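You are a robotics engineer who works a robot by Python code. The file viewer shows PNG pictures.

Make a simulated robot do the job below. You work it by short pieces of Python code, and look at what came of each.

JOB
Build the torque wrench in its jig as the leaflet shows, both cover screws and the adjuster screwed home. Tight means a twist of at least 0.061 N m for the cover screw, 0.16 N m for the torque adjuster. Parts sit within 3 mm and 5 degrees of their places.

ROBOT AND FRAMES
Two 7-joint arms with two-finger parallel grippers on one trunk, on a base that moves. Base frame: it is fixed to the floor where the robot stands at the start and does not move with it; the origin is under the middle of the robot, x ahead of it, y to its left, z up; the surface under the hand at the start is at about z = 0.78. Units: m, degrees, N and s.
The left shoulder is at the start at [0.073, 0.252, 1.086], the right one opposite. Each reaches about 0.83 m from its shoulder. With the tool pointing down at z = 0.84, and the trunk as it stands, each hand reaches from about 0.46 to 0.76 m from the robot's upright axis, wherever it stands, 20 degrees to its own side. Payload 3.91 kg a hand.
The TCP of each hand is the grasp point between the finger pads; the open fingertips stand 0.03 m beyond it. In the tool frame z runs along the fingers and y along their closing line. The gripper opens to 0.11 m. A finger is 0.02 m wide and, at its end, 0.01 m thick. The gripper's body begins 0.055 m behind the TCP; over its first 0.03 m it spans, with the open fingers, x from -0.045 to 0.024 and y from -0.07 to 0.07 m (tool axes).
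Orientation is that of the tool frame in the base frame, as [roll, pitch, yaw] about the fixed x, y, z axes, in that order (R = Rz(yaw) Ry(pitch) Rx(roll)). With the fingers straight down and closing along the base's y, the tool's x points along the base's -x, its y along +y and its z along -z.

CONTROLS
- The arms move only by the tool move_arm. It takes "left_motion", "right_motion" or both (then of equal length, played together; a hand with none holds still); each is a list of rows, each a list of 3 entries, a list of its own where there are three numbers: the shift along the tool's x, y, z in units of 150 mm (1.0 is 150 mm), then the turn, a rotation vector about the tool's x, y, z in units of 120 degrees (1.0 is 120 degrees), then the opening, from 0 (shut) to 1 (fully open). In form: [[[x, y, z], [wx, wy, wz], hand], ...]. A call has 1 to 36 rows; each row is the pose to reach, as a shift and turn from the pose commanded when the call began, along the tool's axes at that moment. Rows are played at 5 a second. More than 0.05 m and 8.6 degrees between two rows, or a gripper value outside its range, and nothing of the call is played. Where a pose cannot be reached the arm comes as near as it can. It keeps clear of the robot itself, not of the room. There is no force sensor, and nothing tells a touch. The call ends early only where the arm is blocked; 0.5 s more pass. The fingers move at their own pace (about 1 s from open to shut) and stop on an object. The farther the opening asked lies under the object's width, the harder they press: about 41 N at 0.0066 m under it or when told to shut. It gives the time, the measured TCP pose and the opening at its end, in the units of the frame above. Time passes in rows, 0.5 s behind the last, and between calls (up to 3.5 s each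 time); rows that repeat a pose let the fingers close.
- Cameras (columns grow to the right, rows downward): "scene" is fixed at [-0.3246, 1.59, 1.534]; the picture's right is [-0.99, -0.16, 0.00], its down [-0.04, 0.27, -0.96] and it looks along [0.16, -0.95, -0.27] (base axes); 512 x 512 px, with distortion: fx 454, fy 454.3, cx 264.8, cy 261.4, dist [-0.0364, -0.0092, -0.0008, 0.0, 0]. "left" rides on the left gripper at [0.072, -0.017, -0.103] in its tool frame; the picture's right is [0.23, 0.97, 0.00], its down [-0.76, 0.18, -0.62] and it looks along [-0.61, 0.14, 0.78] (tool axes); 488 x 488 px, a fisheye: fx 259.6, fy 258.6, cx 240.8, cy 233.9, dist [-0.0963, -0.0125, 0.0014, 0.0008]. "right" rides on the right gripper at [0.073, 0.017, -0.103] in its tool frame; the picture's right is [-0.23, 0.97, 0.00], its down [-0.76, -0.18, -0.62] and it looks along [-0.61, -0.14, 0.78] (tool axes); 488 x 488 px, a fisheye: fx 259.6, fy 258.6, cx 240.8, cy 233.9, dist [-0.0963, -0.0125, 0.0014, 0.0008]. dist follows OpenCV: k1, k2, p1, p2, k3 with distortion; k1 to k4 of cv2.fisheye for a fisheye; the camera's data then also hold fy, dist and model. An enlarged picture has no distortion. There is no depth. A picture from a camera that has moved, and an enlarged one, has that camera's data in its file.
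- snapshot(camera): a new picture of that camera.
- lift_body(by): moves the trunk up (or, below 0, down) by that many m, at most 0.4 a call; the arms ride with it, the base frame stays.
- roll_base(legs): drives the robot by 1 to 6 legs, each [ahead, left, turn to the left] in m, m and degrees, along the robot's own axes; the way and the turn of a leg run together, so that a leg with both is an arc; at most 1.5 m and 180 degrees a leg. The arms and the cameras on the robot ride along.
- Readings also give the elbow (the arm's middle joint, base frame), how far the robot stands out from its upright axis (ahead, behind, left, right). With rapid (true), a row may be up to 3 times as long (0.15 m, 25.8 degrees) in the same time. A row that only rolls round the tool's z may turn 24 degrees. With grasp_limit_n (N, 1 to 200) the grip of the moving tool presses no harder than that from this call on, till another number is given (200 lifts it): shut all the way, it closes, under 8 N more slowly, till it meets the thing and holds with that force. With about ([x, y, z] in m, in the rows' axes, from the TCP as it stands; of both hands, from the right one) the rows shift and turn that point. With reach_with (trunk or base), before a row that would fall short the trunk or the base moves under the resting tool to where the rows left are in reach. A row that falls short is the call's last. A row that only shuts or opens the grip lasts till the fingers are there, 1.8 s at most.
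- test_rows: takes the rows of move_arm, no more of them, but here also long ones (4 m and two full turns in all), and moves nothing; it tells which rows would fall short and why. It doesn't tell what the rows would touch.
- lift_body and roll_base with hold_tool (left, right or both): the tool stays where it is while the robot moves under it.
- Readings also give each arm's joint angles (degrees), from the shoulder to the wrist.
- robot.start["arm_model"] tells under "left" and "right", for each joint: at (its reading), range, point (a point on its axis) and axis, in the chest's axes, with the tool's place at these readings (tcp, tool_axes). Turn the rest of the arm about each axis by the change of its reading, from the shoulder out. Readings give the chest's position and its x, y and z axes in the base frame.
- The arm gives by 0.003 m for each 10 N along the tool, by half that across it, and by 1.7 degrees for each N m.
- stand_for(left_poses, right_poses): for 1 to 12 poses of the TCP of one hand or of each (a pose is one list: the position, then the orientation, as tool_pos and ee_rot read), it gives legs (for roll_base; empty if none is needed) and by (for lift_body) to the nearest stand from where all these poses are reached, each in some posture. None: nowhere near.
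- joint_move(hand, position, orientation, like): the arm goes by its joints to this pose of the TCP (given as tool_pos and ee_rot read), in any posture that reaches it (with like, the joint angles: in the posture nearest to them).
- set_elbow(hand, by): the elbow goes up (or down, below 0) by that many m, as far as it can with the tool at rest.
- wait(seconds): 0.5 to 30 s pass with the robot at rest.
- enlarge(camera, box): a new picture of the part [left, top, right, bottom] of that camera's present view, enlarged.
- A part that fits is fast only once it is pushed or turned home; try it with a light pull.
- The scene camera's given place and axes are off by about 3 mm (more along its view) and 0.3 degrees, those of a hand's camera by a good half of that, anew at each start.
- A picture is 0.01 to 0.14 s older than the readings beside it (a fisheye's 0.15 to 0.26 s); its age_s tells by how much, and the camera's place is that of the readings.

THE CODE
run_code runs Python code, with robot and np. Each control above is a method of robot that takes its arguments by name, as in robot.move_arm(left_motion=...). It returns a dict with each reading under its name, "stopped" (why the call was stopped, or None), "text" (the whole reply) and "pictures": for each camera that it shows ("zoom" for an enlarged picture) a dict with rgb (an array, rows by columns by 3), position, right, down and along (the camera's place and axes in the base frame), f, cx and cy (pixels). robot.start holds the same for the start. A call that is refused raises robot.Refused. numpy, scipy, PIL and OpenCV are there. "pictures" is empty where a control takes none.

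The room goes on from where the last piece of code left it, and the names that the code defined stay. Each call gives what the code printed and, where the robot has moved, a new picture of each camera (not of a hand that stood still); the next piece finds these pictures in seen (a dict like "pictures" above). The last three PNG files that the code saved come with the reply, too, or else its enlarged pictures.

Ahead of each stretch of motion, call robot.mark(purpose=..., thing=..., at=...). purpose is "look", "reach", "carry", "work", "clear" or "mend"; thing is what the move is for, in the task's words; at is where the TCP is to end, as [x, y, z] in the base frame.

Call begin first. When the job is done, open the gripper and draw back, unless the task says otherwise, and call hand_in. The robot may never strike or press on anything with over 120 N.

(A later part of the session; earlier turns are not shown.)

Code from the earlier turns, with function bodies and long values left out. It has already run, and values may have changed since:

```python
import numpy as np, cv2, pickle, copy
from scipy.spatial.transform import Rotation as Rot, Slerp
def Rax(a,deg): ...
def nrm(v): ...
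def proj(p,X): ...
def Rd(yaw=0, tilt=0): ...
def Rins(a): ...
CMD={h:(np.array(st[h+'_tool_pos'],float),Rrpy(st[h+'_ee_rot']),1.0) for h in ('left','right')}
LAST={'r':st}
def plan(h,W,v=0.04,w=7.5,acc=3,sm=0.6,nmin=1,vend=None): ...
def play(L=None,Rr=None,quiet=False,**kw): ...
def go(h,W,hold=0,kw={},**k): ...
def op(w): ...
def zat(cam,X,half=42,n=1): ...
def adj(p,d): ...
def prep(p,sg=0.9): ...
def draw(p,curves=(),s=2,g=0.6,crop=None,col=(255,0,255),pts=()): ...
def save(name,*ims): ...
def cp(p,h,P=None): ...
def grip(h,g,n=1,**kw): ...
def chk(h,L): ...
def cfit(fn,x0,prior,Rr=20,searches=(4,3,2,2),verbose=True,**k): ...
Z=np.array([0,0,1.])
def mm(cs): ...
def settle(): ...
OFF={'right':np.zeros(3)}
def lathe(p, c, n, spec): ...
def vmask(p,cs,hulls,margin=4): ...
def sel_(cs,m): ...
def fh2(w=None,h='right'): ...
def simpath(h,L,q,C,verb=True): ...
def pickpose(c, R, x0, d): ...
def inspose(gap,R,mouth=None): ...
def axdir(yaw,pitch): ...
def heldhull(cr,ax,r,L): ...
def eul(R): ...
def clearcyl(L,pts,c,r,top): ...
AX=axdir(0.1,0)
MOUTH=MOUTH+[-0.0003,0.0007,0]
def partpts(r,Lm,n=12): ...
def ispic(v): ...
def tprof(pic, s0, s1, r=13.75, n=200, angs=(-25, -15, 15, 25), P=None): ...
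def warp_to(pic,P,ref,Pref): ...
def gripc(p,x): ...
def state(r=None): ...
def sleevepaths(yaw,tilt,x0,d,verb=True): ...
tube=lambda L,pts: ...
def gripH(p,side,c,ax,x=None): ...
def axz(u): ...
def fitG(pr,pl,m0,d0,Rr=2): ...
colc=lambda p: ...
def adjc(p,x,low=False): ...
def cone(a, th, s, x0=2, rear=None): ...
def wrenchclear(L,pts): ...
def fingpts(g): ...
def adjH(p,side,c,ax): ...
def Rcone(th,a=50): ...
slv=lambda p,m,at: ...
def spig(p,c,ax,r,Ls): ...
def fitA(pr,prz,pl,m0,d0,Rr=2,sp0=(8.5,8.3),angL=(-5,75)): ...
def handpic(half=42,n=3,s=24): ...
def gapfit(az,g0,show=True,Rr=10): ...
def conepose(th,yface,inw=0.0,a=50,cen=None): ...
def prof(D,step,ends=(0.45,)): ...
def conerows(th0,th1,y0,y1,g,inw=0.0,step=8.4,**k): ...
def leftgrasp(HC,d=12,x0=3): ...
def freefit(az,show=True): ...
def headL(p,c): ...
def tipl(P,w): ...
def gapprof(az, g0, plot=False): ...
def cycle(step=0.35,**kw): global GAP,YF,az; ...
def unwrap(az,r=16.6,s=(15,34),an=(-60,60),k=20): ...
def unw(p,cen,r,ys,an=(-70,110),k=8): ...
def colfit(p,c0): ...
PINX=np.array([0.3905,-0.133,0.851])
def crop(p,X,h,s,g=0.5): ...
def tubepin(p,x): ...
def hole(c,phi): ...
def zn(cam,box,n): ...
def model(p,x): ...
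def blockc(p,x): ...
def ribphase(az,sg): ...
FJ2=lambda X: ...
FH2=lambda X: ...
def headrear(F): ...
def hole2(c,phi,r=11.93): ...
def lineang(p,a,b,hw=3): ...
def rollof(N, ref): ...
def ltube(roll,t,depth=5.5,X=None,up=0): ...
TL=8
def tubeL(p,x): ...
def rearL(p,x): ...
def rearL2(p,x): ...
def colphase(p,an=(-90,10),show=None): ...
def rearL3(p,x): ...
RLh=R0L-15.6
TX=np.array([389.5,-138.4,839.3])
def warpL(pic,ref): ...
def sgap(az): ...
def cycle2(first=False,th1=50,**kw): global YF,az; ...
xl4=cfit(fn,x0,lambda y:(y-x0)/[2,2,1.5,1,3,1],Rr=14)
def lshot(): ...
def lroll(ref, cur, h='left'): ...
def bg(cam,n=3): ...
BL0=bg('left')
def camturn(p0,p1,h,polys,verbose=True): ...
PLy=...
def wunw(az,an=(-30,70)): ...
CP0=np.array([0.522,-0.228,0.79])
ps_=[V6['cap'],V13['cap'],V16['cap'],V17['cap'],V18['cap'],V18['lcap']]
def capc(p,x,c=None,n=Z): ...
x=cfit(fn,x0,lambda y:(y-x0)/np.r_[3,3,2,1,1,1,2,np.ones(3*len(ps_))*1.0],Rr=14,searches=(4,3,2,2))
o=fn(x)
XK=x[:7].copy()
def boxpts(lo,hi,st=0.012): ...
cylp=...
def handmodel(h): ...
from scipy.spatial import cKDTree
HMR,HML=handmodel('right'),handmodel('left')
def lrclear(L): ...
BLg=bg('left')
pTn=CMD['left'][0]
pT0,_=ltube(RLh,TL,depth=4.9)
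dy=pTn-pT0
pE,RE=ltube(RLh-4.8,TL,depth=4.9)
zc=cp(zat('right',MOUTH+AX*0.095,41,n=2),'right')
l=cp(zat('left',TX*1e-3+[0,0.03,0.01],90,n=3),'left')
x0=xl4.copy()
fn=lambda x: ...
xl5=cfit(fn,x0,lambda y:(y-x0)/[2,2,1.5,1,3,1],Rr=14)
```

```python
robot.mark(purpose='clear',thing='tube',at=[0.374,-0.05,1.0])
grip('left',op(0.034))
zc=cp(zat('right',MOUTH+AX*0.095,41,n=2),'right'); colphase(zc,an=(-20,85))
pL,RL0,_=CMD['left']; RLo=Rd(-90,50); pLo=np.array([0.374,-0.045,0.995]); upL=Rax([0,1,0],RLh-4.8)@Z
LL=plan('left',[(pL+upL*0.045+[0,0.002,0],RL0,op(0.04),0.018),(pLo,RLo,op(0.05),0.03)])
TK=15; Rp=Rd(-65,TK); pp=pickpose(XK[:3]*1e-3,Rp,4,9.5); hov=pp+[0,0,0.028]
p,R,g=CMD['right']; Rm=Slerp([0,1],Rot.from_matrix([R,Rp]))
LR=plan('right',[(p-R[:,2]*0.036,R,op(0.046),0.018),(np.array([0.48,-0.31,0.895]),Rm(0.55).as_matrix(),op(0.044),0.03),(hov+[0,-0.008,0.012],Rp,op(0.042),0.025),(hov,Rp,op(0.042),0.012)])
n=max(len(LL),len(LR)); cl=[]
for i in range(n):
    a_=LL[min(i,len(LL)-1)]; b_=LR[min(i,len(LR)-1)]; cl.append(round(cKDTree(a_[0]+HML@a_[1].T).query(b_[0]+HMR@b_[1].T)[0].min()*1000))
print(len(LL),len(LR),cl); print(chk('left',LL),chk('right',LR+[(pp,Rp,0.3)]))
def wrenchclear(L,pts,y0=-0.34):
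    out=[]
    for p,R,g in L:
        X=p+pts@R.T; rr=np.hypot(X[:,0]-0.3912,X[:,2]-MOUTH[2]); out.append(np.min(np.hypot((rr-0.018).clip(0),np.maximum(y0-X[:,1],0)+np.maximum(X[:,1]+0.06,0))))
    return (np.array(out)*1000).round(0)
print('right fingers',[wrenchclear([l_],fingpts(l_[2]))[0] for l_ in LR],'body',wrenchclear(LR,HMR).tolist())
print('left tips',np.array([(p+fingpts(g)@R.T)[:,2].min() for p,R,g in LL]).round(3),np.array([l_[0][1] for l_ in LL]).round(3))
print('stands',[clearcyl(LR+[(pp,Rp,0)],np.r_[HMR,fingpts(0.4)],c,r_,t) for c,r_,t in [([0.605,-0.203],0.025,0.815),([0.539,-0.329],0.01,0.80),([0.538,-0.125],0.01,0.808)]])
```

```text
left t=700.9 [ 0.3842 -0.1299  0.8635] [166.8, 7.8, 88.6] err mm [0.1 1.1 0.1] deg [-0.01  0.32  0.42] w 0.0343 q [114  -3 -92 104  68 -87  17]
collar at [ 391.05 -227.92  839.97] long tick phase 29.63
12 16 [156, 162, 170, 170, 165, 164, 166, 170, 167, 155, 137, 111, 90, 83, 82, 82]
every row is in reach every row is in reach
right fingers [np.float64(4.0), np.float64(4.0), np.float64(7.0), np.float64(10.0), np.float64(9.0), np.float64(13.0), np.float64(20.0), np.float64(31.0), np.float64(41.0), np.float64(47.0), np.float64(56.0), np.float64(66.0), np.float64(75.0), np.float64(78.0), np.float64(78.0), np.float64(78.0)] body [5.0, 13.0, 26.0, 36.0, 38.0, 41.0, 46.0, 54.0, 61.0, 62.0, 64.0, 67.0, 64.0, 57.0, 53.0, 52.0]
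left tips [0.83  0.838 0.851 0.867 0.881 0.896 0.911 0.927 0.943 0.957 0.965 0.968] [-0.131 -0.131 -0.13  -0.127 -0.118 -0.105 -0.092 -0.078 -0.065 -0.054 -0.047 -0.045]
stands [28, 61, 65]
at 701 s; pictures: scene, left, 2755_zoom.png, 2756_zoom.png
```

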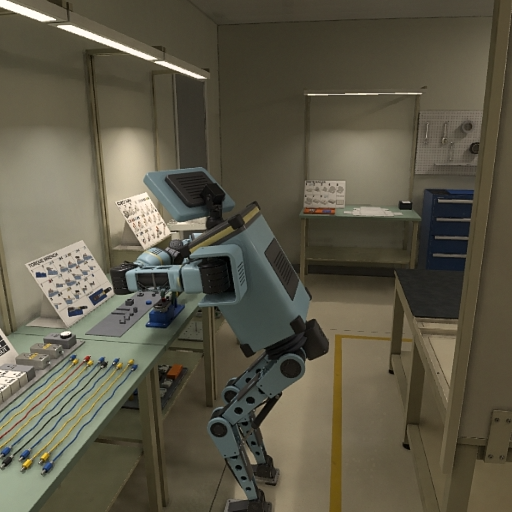

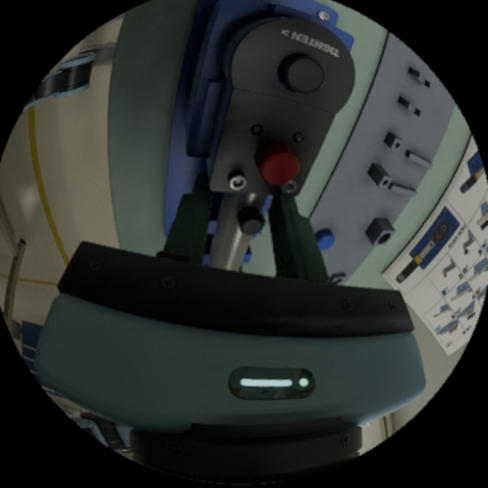

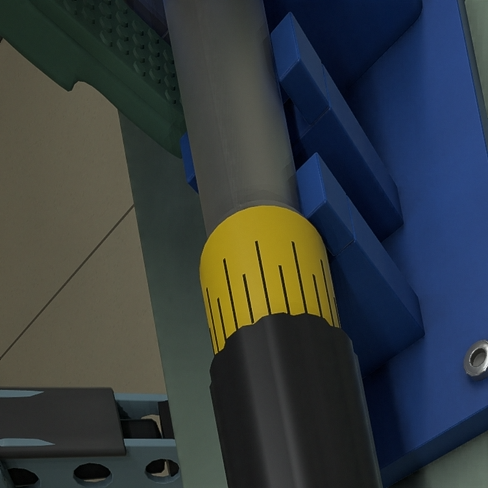

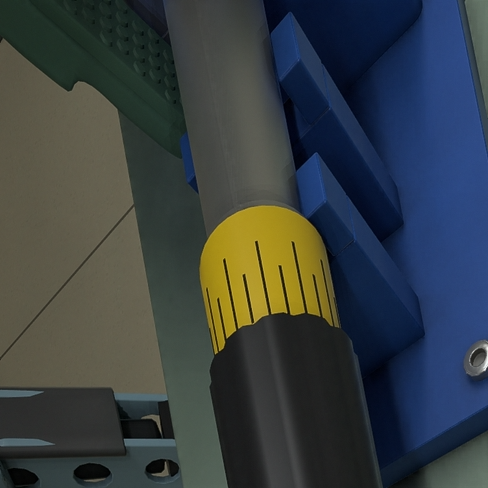

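```python
robot.mark(purpose='reach',thing='end cap',at=[float(v) for v in pp])
play(LL,LR); settle()
a=cp(zat('right',XK[:3]*1e-3,50,n=2),'right')
fg=[h-OFF['right'] for h in fh2()]
Mk=vmask(a,capc(a,XK),fg,3); fn=lambda x:[(a,sel_(capc(a,XK,x),Mk))]
x=cfit(fn,XK[:3],lambda y:(y-XK[:3])/[2,2,1.0],Rr=14)
c=robot.snapshot(camera='right')['pictures']['right']; uv=proj(c,PINX); print(uv)
zl=cp(zat('left',[0.391,-0.33,0.84],41,n=3),'left')
save('a.png',draw(a,fn(x)[0][1],s=2),draw(zl,s=2))
if 12<uv[0]<476 and 12<uv[1]<476: zp2=cp(zn('right',[max(uv[0]-25,0),max(uv[1]-25,0),max(uv[0]-25,0)+50,max(uv[1]-25,0)+50],3),'right'); save('z1.png',draw(zp2,s=2,g=0.5))
```

```text
left t=704.4 [ 0.3739 -0.0446  0.9954] [179.9, 50.0, 90.6] err mm [-0.1  0.4  0.4] deg [ 0.   -0.06  0.68] w 0.05 q [101  30 -65 128  82 -62   5]
right t=704.4 [ 0.5186 -0.2235  0.8455] [-179.9, 15.1, 115.0] err mm [-0.5  0.1 -0.1] deg [-0.13  0.05 -0.03] w 0.0427 q [ 104   39  -79  105   66 -103  128]
shifts [array([ 5., -2.])]
fit [ 521.38 -226.55  797.39] 
 sd [0.08 0.27 0.38] medres 0.07
[ 2.4984 84.4606]
at 705 s; pictures: scene, right, left, a.png
```

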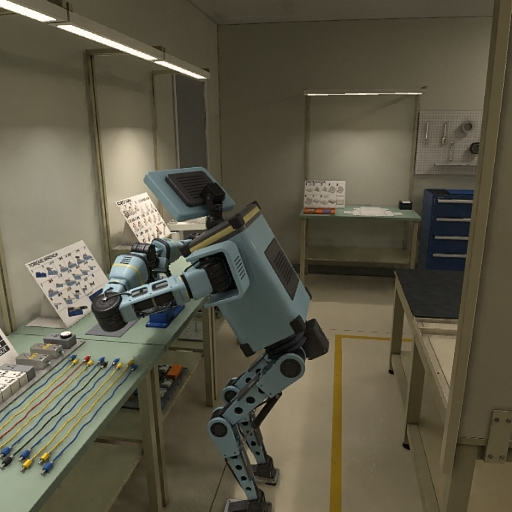

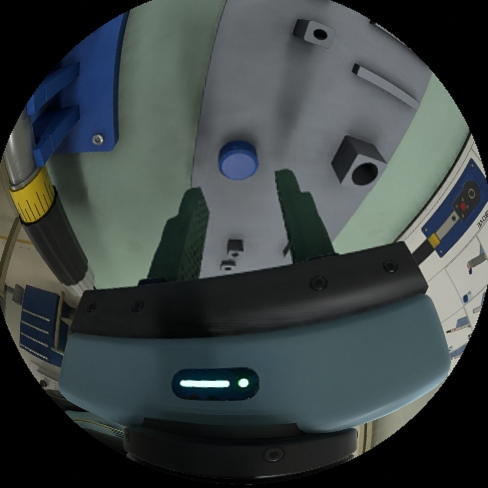

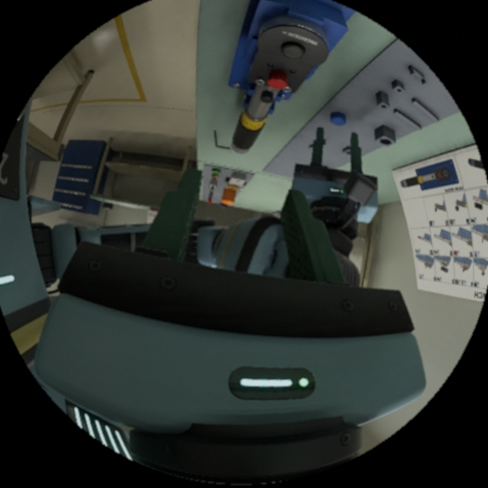

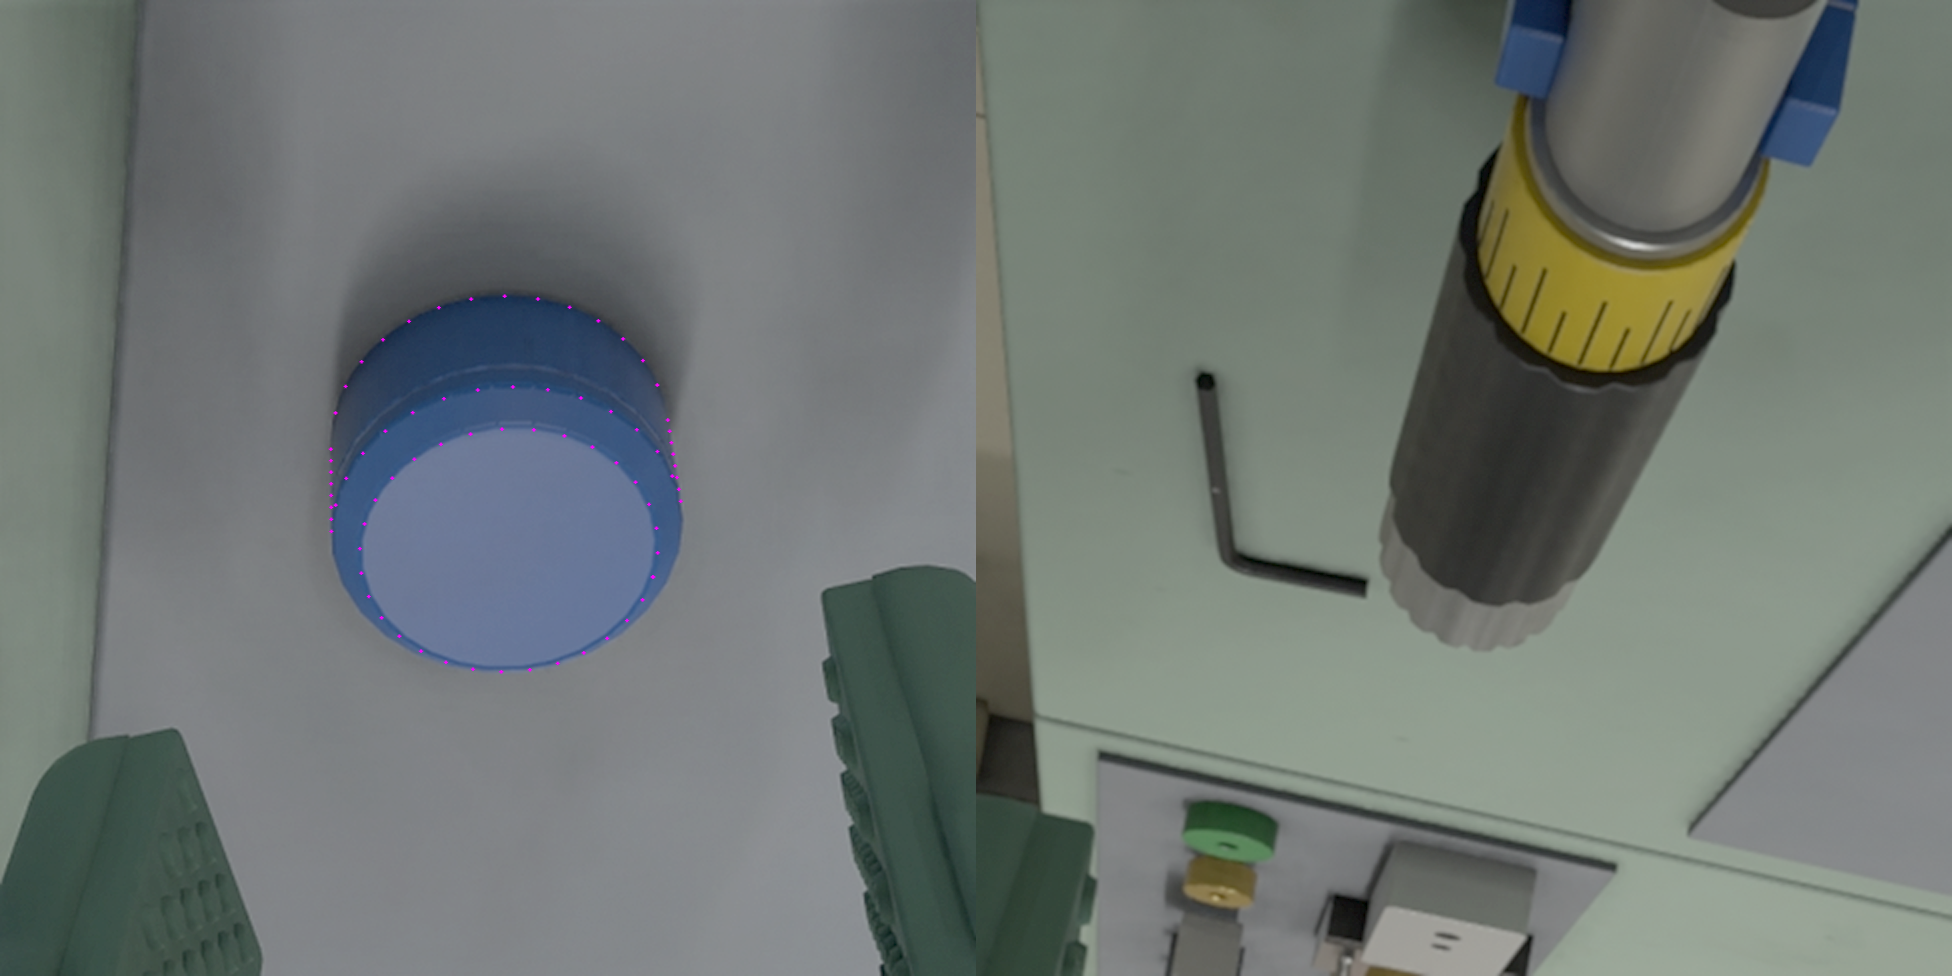

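```python
XK[:3]=x; pp=pickpose(XK[:3]*1e-3,Rp,4,9.2)
robot.mark(purpose='reach',thing='end cap',at=[float(v) for v in pp])
go('right',[(pp,Rp,op(0.034),0.011)])
grip('right',0.0,grasp_limit_n=30); settle()
a=cp(zat('right',XK[:3]*1e-3,50,n=2),'right')
fg=[h-OFF['right'] for h in fh2()]
Mk=vmask(a,capc(a,XK),fg,3); fn=lambda x:[(a,sel_(capc(a,XK,x),Mk))]
x=cfit(fn,XK[:3],lambda y:(y-XK[:3])/[1,1,1.0],Rr=10); print((Rp.T@(x[:3]-pp*1000)).round(2))
save('a.png',draw(a,fn(x)[0][1],s=2))
```

```text
right t=706.2 [ 0.5182 -0.2231  0.8186] [-179.9, 15.1, 115.0] err mm [-1.5 -0.1  0.4] deg [-0.13  0.05 -0.03] w 0.0343 q [ 101   38  -80  104   63 -101  128]
right t=707.3 [ 0.5182 -0.2232  0.8185] [-179.9, 15.1, 115.0] err mm [-1.5 -0.2  0.3] deg [-0.13  0.05 -0.03] w 0.0249 q [ 101   38  -80  104   63 -101  128]
shifts [array([-1., -1.])]
fit [ 521.39 -226.57  797.11] 
 sd [0.1  0.31 0.35] medres 0.06
[ 1.67  0.   21.4 ]
at 708 s; pictures: scene, right, a.png
```

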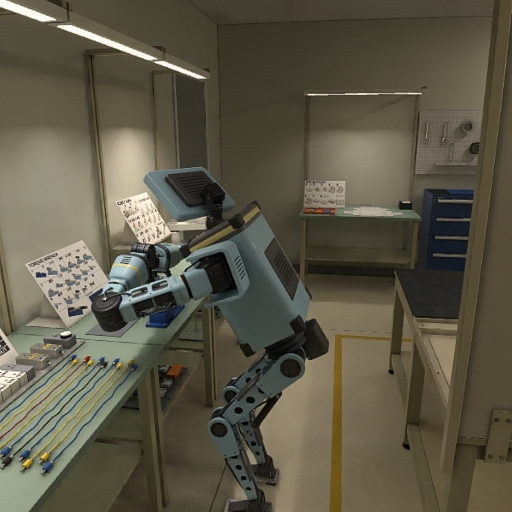

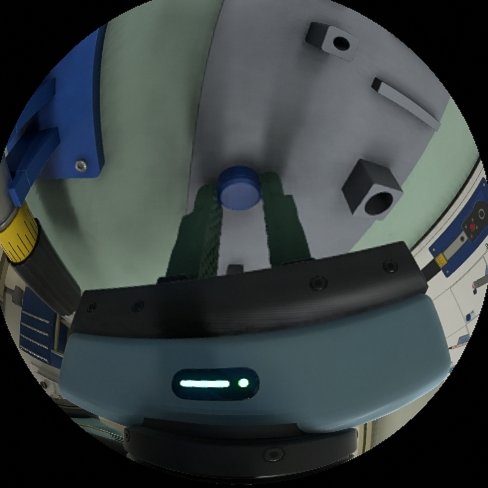

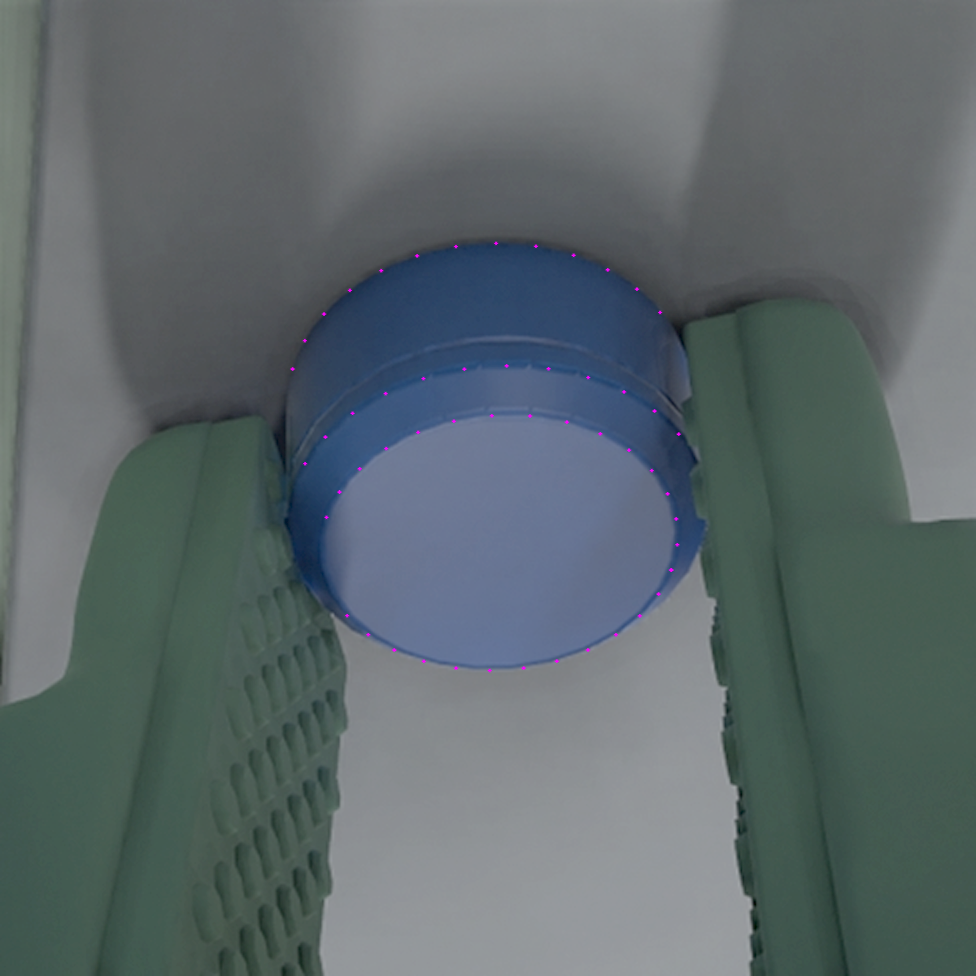

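```python
INH={'c':np.array([1.67,0,21.35])*1e-3,'a':Rp.T@np.array([0,0,-1.]),'L':13.0}
AREAR=np.array([391.3,-331.7,838.9])*1e-3
Rk=Rax(Z,.1)@Rins(TK); pe=inspose(14,Rk,AREAR); print(pe)
Rm=Slerp([0,1],Rot.from_matrix([Rp,Rk]))
W=[(pp+[0,0,0.025],Rp,None,0.02),(np.array([0.505,-0.285,0.88]),Rm(0.22).as_matrix(),None),(np.array([0.44,-0.395,0.875]),Rm(0.8).as_matrix(),None),(pe+[0.008,-0.02,0.005],Rk,None,0.03),(pe,Rk,None,0.012)]
L=plan('right',W,w=8.2); C,qR,qL=state()
print(len(L),chk('right',L+[(pe+AX*0.02,Rk,0)])); simpath('right',L,qR,C)
PP=partpts(13,13)
print('part',wrenchclear(L,PP)); print('hand',wrenchclear(L,np.r_[HMR,fingpts(0.23)])); print('left',lrclear(L).min())
print('low',np.array([(p+HMR@R.T)[:,2].min() for p,R,g in L]).round(3)); print('screwstand',clearcyl(L,np.r_[PP,fingpts(0.23)],[0.539,-0.329],0.01,0.80))
```

```text
[ 0.3914 -0.3798  0.8428]
18 every row is in reach
  q [ 30.  74. -18.  93. 150. -78.  76.] minmargin 4 maxerr 0.0000 elbow [ 0.099 -0.575  0.989] wrist [ 0.392 -0.563  0.892] sum|dq| [ 95.  50.  80.  24. 103.  31.  73.]
part [106. 103.  98.  92.  84.  76.  67.  57.  47.  39.  31.  29.  26.  24.  20.  13.   7.   6.]
hand [37. 42. 52. 64. 68. 63. 56. 47. 38. 30. 25. 27. 27. 26. 23. 15. 10.  8.]
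left 89.0
low [0.819 0.828 0.843 0.858 0.871 0.875 0.873 0.871 0.869 0.867 0.866 0.863 0.848 0.83  0.819 0.815 0.814 0.814]
screwstand 55
at 708 s; pictures: scene
```

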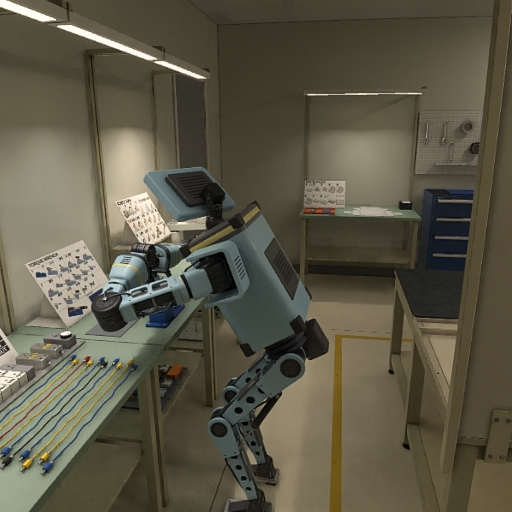

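```python
robot.mark(purpose='carry',thing='end cap',at=[float(v) for v in inspose(0,Rk,AREAR)])
play(None,L); settle()
pr=zat('right',AREAR-AX*0.005,55,n=3); pl=zat('left',AREAR-AX*0.01,41,n=4)
a=cp(pr,'right'); l=cp(pl,'left')
P=CMD['right'][:2]; c0=(P[0]+P[1]@INH['c'])*1000; ax=P[1]@INH['a']
def adjR(p,c,at): return lathe(p,c,-at,[('near',0,16.6,85),('near',23.9,16.6,70),('sil',1,16.8,23),('near',0,6.55,60),('near',-7,6.4,55)])
save('a.png',draw(a,adjR(a,AREAR*1000,AX)+capc(a,XK,c0,-ax),s=2,g=0.5),draw(l,lathe(l,AREAR*1000,-AX,[('near',0,16.6,80),('near',25,17.5,80)])+lathe(l,c0,-ax,[('near',2,12.9,70)]),s=6,g=0.5,crop=(AREAR-AX*0.005,80)))
```

```text
right t=711.8 [ 0.3903 -0.3796  0.8421] [178.9, -74.7, 91.0] err mm [-1.1  0.2 -0.7] deg [-0.3  -0.29 -0.16] w 0.0249 q [ 60  82 -58  93 162 -74  65]
at 712 s; pictures: scene, right, a.png
```

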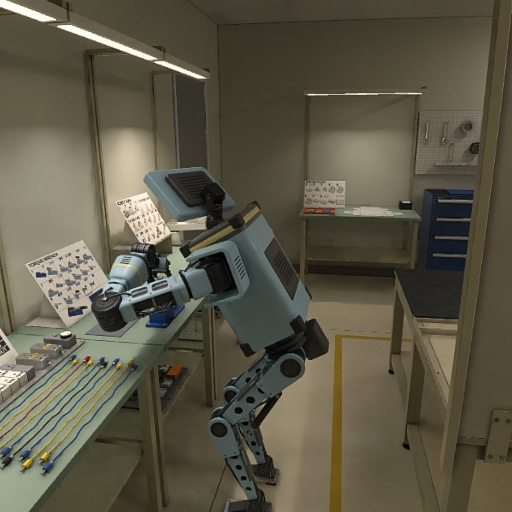

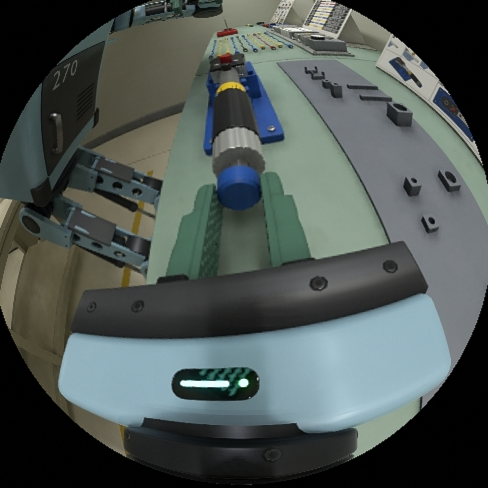

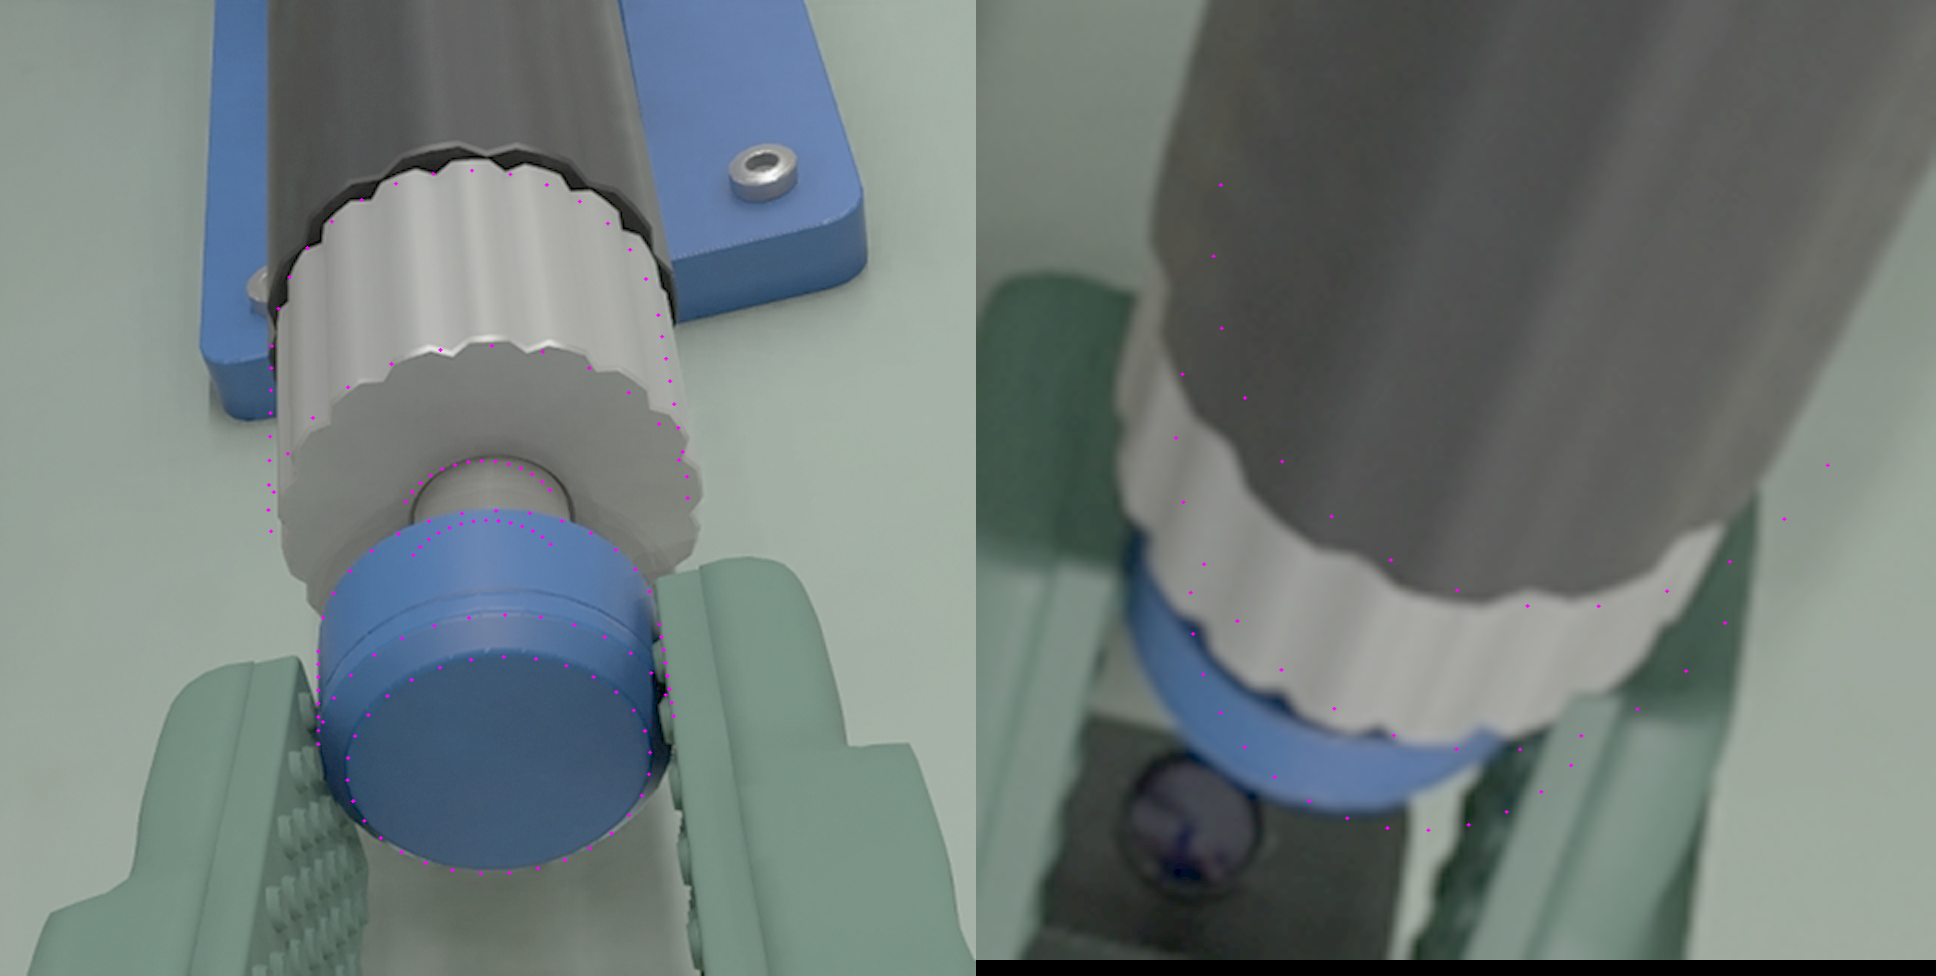

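```python
def fitCap(pr,pl,d0,m0,Rr=6):
    P=CMD['right'][:2]; a=cp(pr,'right'); a['_g']=prep(pr); l0=cp(pl,'left'); l0['_g']=prep(pl)
    c0=(P[0]+P[1]@INH['c'])*1000; ax=P[1]@INH['a']; fg=[h-OFF['right'] for h in fh2()]
    ar=lambda p,c,at: lathe(p,c,-at,[('near',0.1,16.55,85),('near',23.8,16.55,70),('sil',1,16.8,23),('near',0,6.55,65)])
    M1=vmask(a,ar(a,m0,AX),fg+heldhull(c0,ax,13,13),3); M2=vmask(a,capc(a,XK,c0,-ax),fg,2)
    def arcL(c,r,a0,a1,n): 
        t=np.radians(np.linspace(a0,a1,20)); e3=nrm(Z-n*(Z@n)); e1=np.cross(n,e3); return mm([c+r*(np.outer(np.sin(t),e1)+np.outer(np.cos(t),e3))])
    def fn(x):
        at=axdir(*x[3:5]); ag=axdir(*x[10:12]); l=adj(l0,np.r_[x[8:10],0,0,0,0])
        return [(a,sel_(ar(a,x[:3],at),M1)),(a,sel_(capc(a,XK,x[5:8],-ag),M2)),(l,arcL(x[:3],16.6,-75,45,at)+arcL(x[:3]+at*25,17.5,-70,60,at)),(l,arcL(x[5:8]+ag*XK[5],12.9,-70,20,ag))]
    x0=np.r_[m0,0.2,0,c0,d0,0.1,0]
    x=cfit(fn,x0,lambda y:np.r_[(y-x0)[:5]/[2,2,2,.5,.5],P[1].T@(y-x0)[5:8]/[.6,.2,.4],(y-x0)[8:10]/3,(y-x0)[10:]/[0.7,3]],Rr=Rr,searches=(4,3,2,2),verbose=False); o=fn(x)
    save('z1.png',draw(a,o[0][1]+o[1][1],s=2,g=0.5),draw(o[2][0],o[2][1]+o[3][1],s=6,g=0.5,crop=(x[:3]*1e-3-AX*0.005,80)))
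    at=axdir(*x[3:5]); ag=axdir(*x[10:12]); d=x[:3]-(x[5:8]+ag*13); gap=d@at; lat=d-at*gap
    print('adjuster',x[:3].round(2),x[3:5].round(2),'inhand',(P[1].T@(x[5:8]-P[0]*1000)).round(2),x[10:].round(2),'dL',x[8:10].round(2),'gap %.2f'%gap,'lat',lat.round(2)); return x,gap,lat
xx,gap,lat=fitCap(pr,pl,[4.2,0.3],AREAR*1000+[0.7,0,0.3])
```

```text
adjuster [ 392.3  -331.69  839.35] [0.07 0.75] inhand [ 1.86  0.01 21.63] [ 0.16 -0.68] dL [3.97 1.18] gap 13.69 lat [ 1.   -0.    0.32]
at 712 s; pictures: z1.png
```

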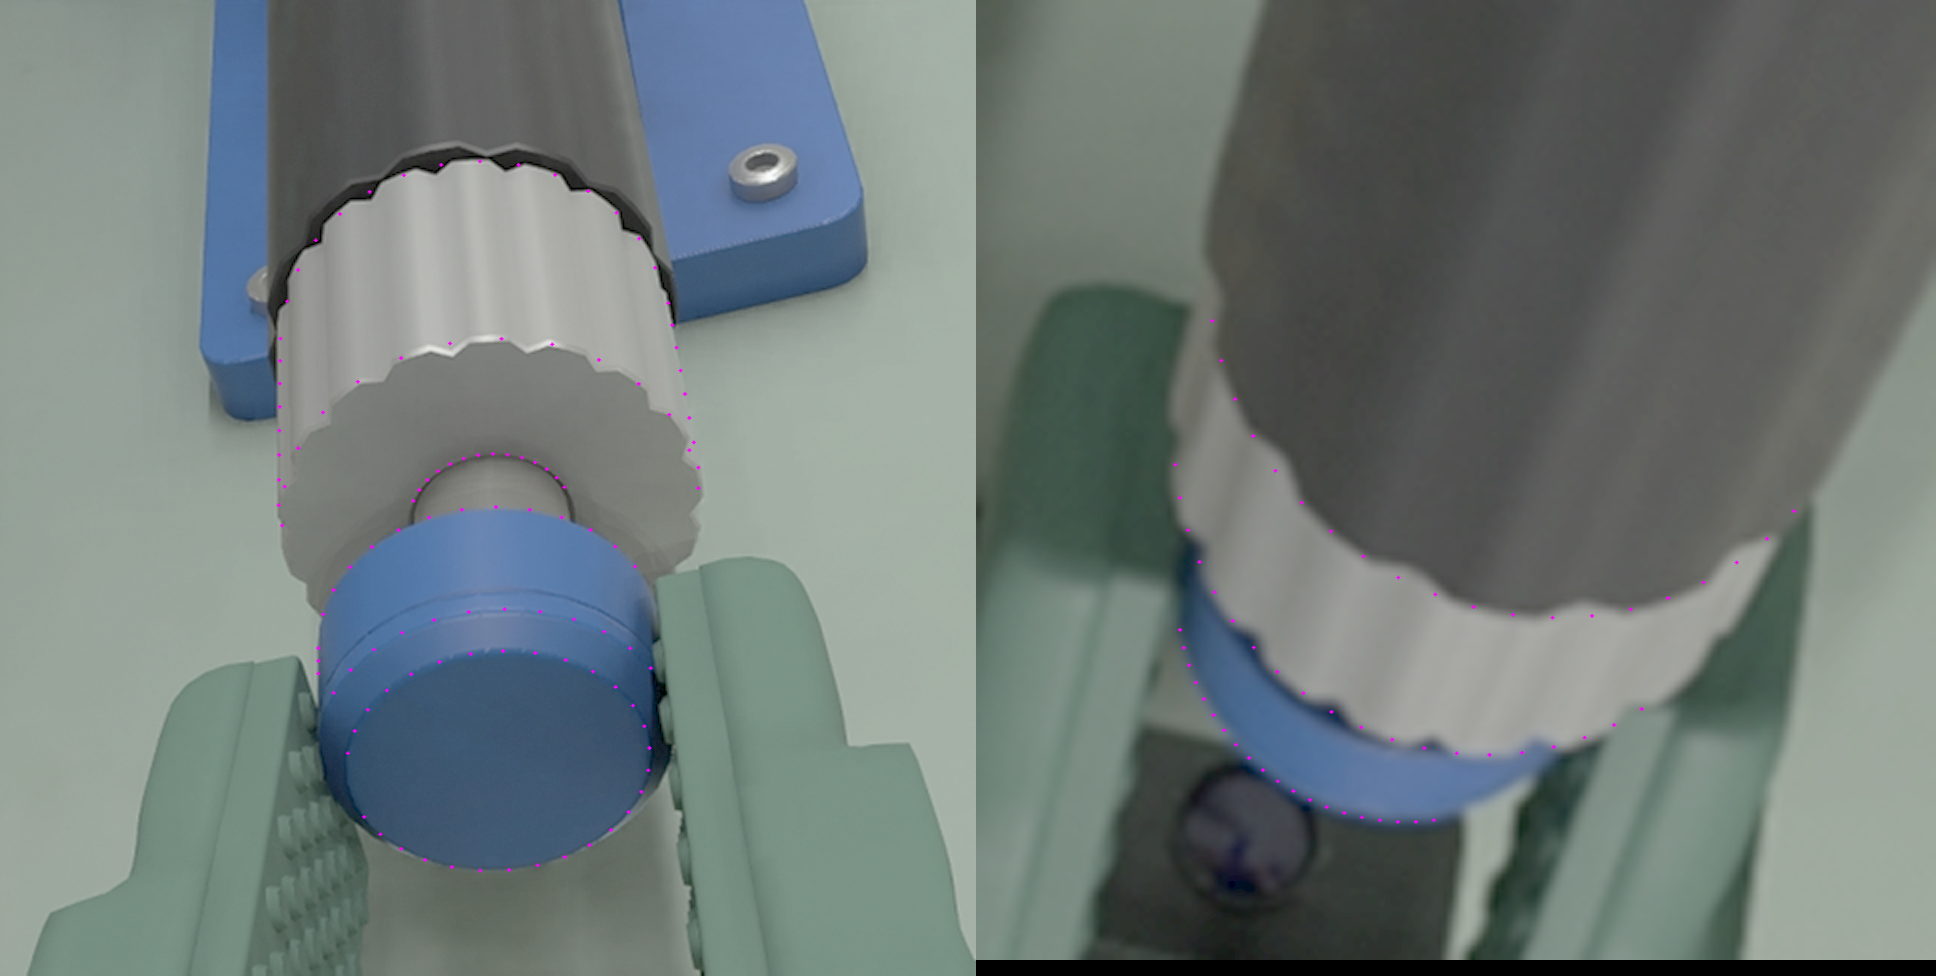

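```python
p,R,g=CMD['right']; INH['c']=np.array([1.86,0,21.63])*1e-3; fr=INH['c']+INH['a']*0.013
R2=Rax([1,0,0],0.7)@R; p2=p+R@fr-R2@fr+lat*1e-3; AXk=axdir(0.1,0.3); pK=p2+AXk*gap*1e-3
zc=cp(zat('right',MOUTH+AX*0.095,41,n=2),'right'); lc0=cp(zat('left',MOUTH+AX*0.1,41,n=3),'left')
go('right',[(p2+AXk*0.0035,R2,None,0.003),(pK-AXk*0.003,R2,None,0.003)],sm=0.3); settle()
pr=zat('right',AREAR-AX*0.005,55,n=3); pl=zat('left',AREAR-AX*0.01,41,n=4)
a=cp(pr,'right'); P=CMD['right'][:2]; c0=(P[0]+P[1]@INH['c'])*1000; ax=P[1]@INH['a']
l=adj(cp(pl,'left'),np.r_[xx[8:10],0,0,0,0])
save('a.png',draw(a,adjR(a,xx[:3],AXk)[:4]+capc(a,XK,c0,-ax),s=2,g=0.5),draw(l,lathe(l,xx[:3],-AX,[('near',0,16.6,80),('near',25,17.5,80)])+lathe(l,c0,-ax,[('near',2,12.9,70)]),s=6,g=0.5,crop=(AREAR-AX*0.005,80)))
```

```text
right t=713.6 [ 0.3917 -0.369   0.8418] [179.4, -75.8, 90.7] err mm [-0.7  0.1 -1. ] deg [ 0.1  -0.15  0.02] w 0.0249 q [ 60  82 -58  94 162 -72  65]
at 714 s; pictures: scene, right, a.png
```

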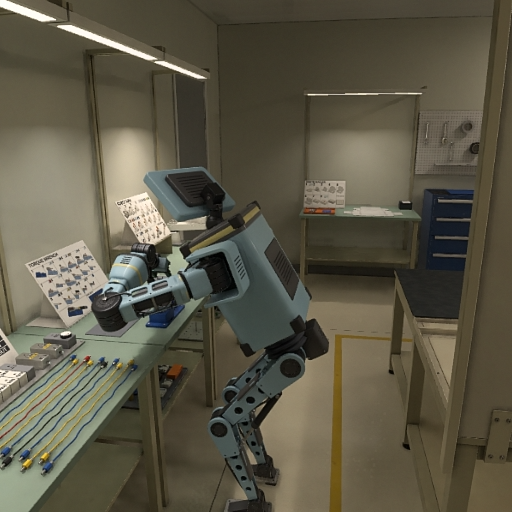

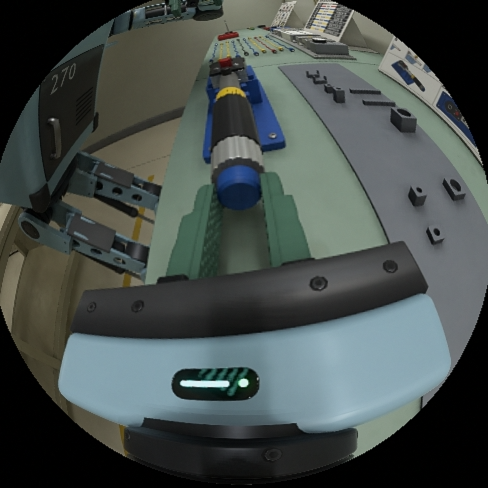

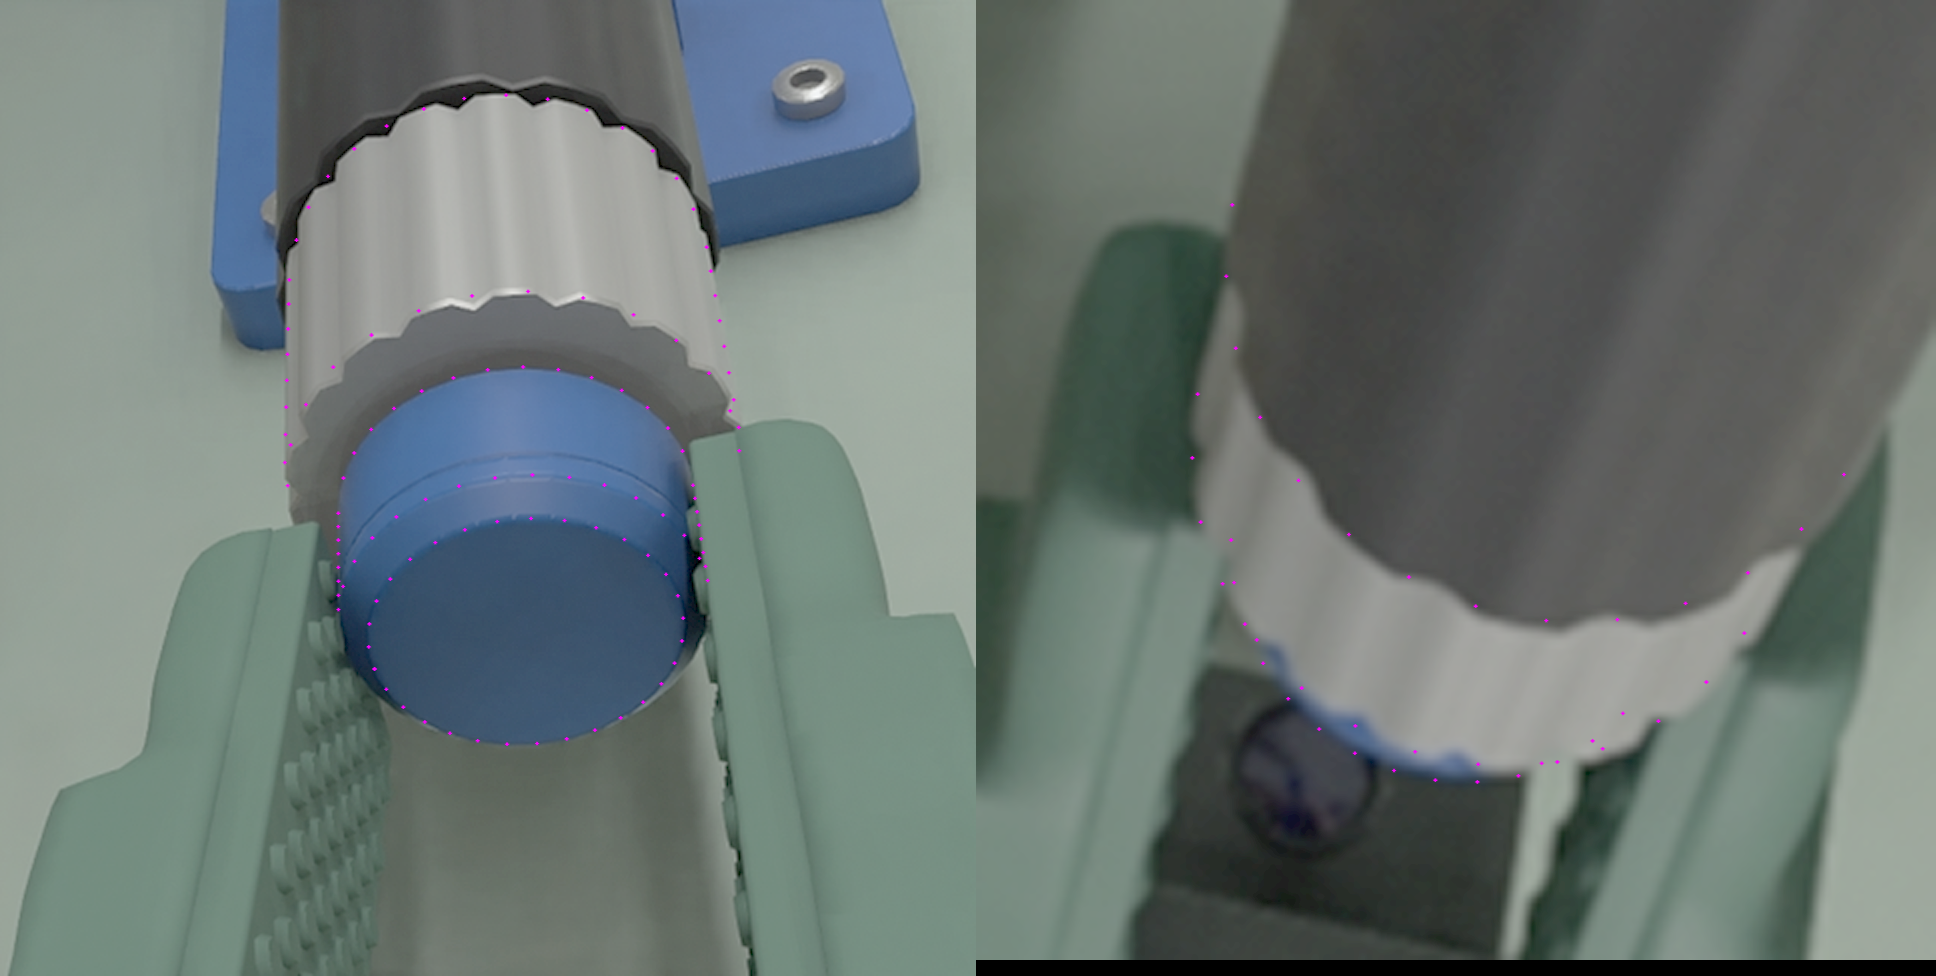

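```python
robot.mark(purpose='work',thing='end cap',at=[float(v) for v in pK])
go('right',[(pK,R2,None,0.003),(pK+AXk*0.0065-[0,0,0.0007],R2,None,0.002)],sm=0.2); settle()
prA=zat('right',AREAR-AX*0.005,55,n=3); PA=CMD['right'][:2]; prH=cp(zat('right',MOUTH+AX*0.1,41,n=3),'right')
def capgap(pic,g0,P=None):
    P=CMD['right'][:2] if P is None else P; a=cp(pic,'right',P); a['_g']=prep(pic); c0=(P[0]+P[1]@INH['c'])*1000; ax=P[1]@INH['a']; fg=[h-OFF['right'] for h in fh2()]
    ar=lambda c: lathe(a,c,-ax,[('near',0.1,16.55,70),('near',23.8,16.55,70),('sil',4,16.8,23)])
    M2=vmask(a,capc(a,XK,c0,-ax),fg,2); M1=vmask(a,ar(c0+ax*(13+g0)),fg,3)
    fn=lambda x:[(a,sel_(capc(a,XK,c0+ax*x[0],-ax),M2)),(a,sel_(ar(c0+ax*(13+x[0]+x[1])+[x[2],0,0]),M1))]
    x=cfit(fn,[0,g0,0],lambda y:(np.array(y)-[0,g0,0])/[2,3,0.4],Rr=10,searches=(3,2,2),verbose=False); print('cap slip %.2f gap %.2f dx %.2f'%tuple(x))
    return draw(a,sum([c_ for _,c_ in fn(x)],[]),s=2,g=0.5)
im0=capgap(pr,3,(pK-AXk*0.003,R2)) if False else None
im=capgap(prA,0.3); save('a.png',im,draw(cp(zat('left',MOUTH+AX*0.1,41,n=3),'left'),s=2,g=0.5))
```

```text
right t=715.7 [ 0.3915 -0.3655  0.8414] [179.3, -75.6, 90.4] err mm [-0.8 -5.9 -0.7] deg [-0.1  -0.17 -0.38] w 0.0249 q [ 60  82 -58  95 162 -72  66]
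cap slip -0.23 gap 0.08 dx -0.03
at 716 s; pictures: scene, a.png
```

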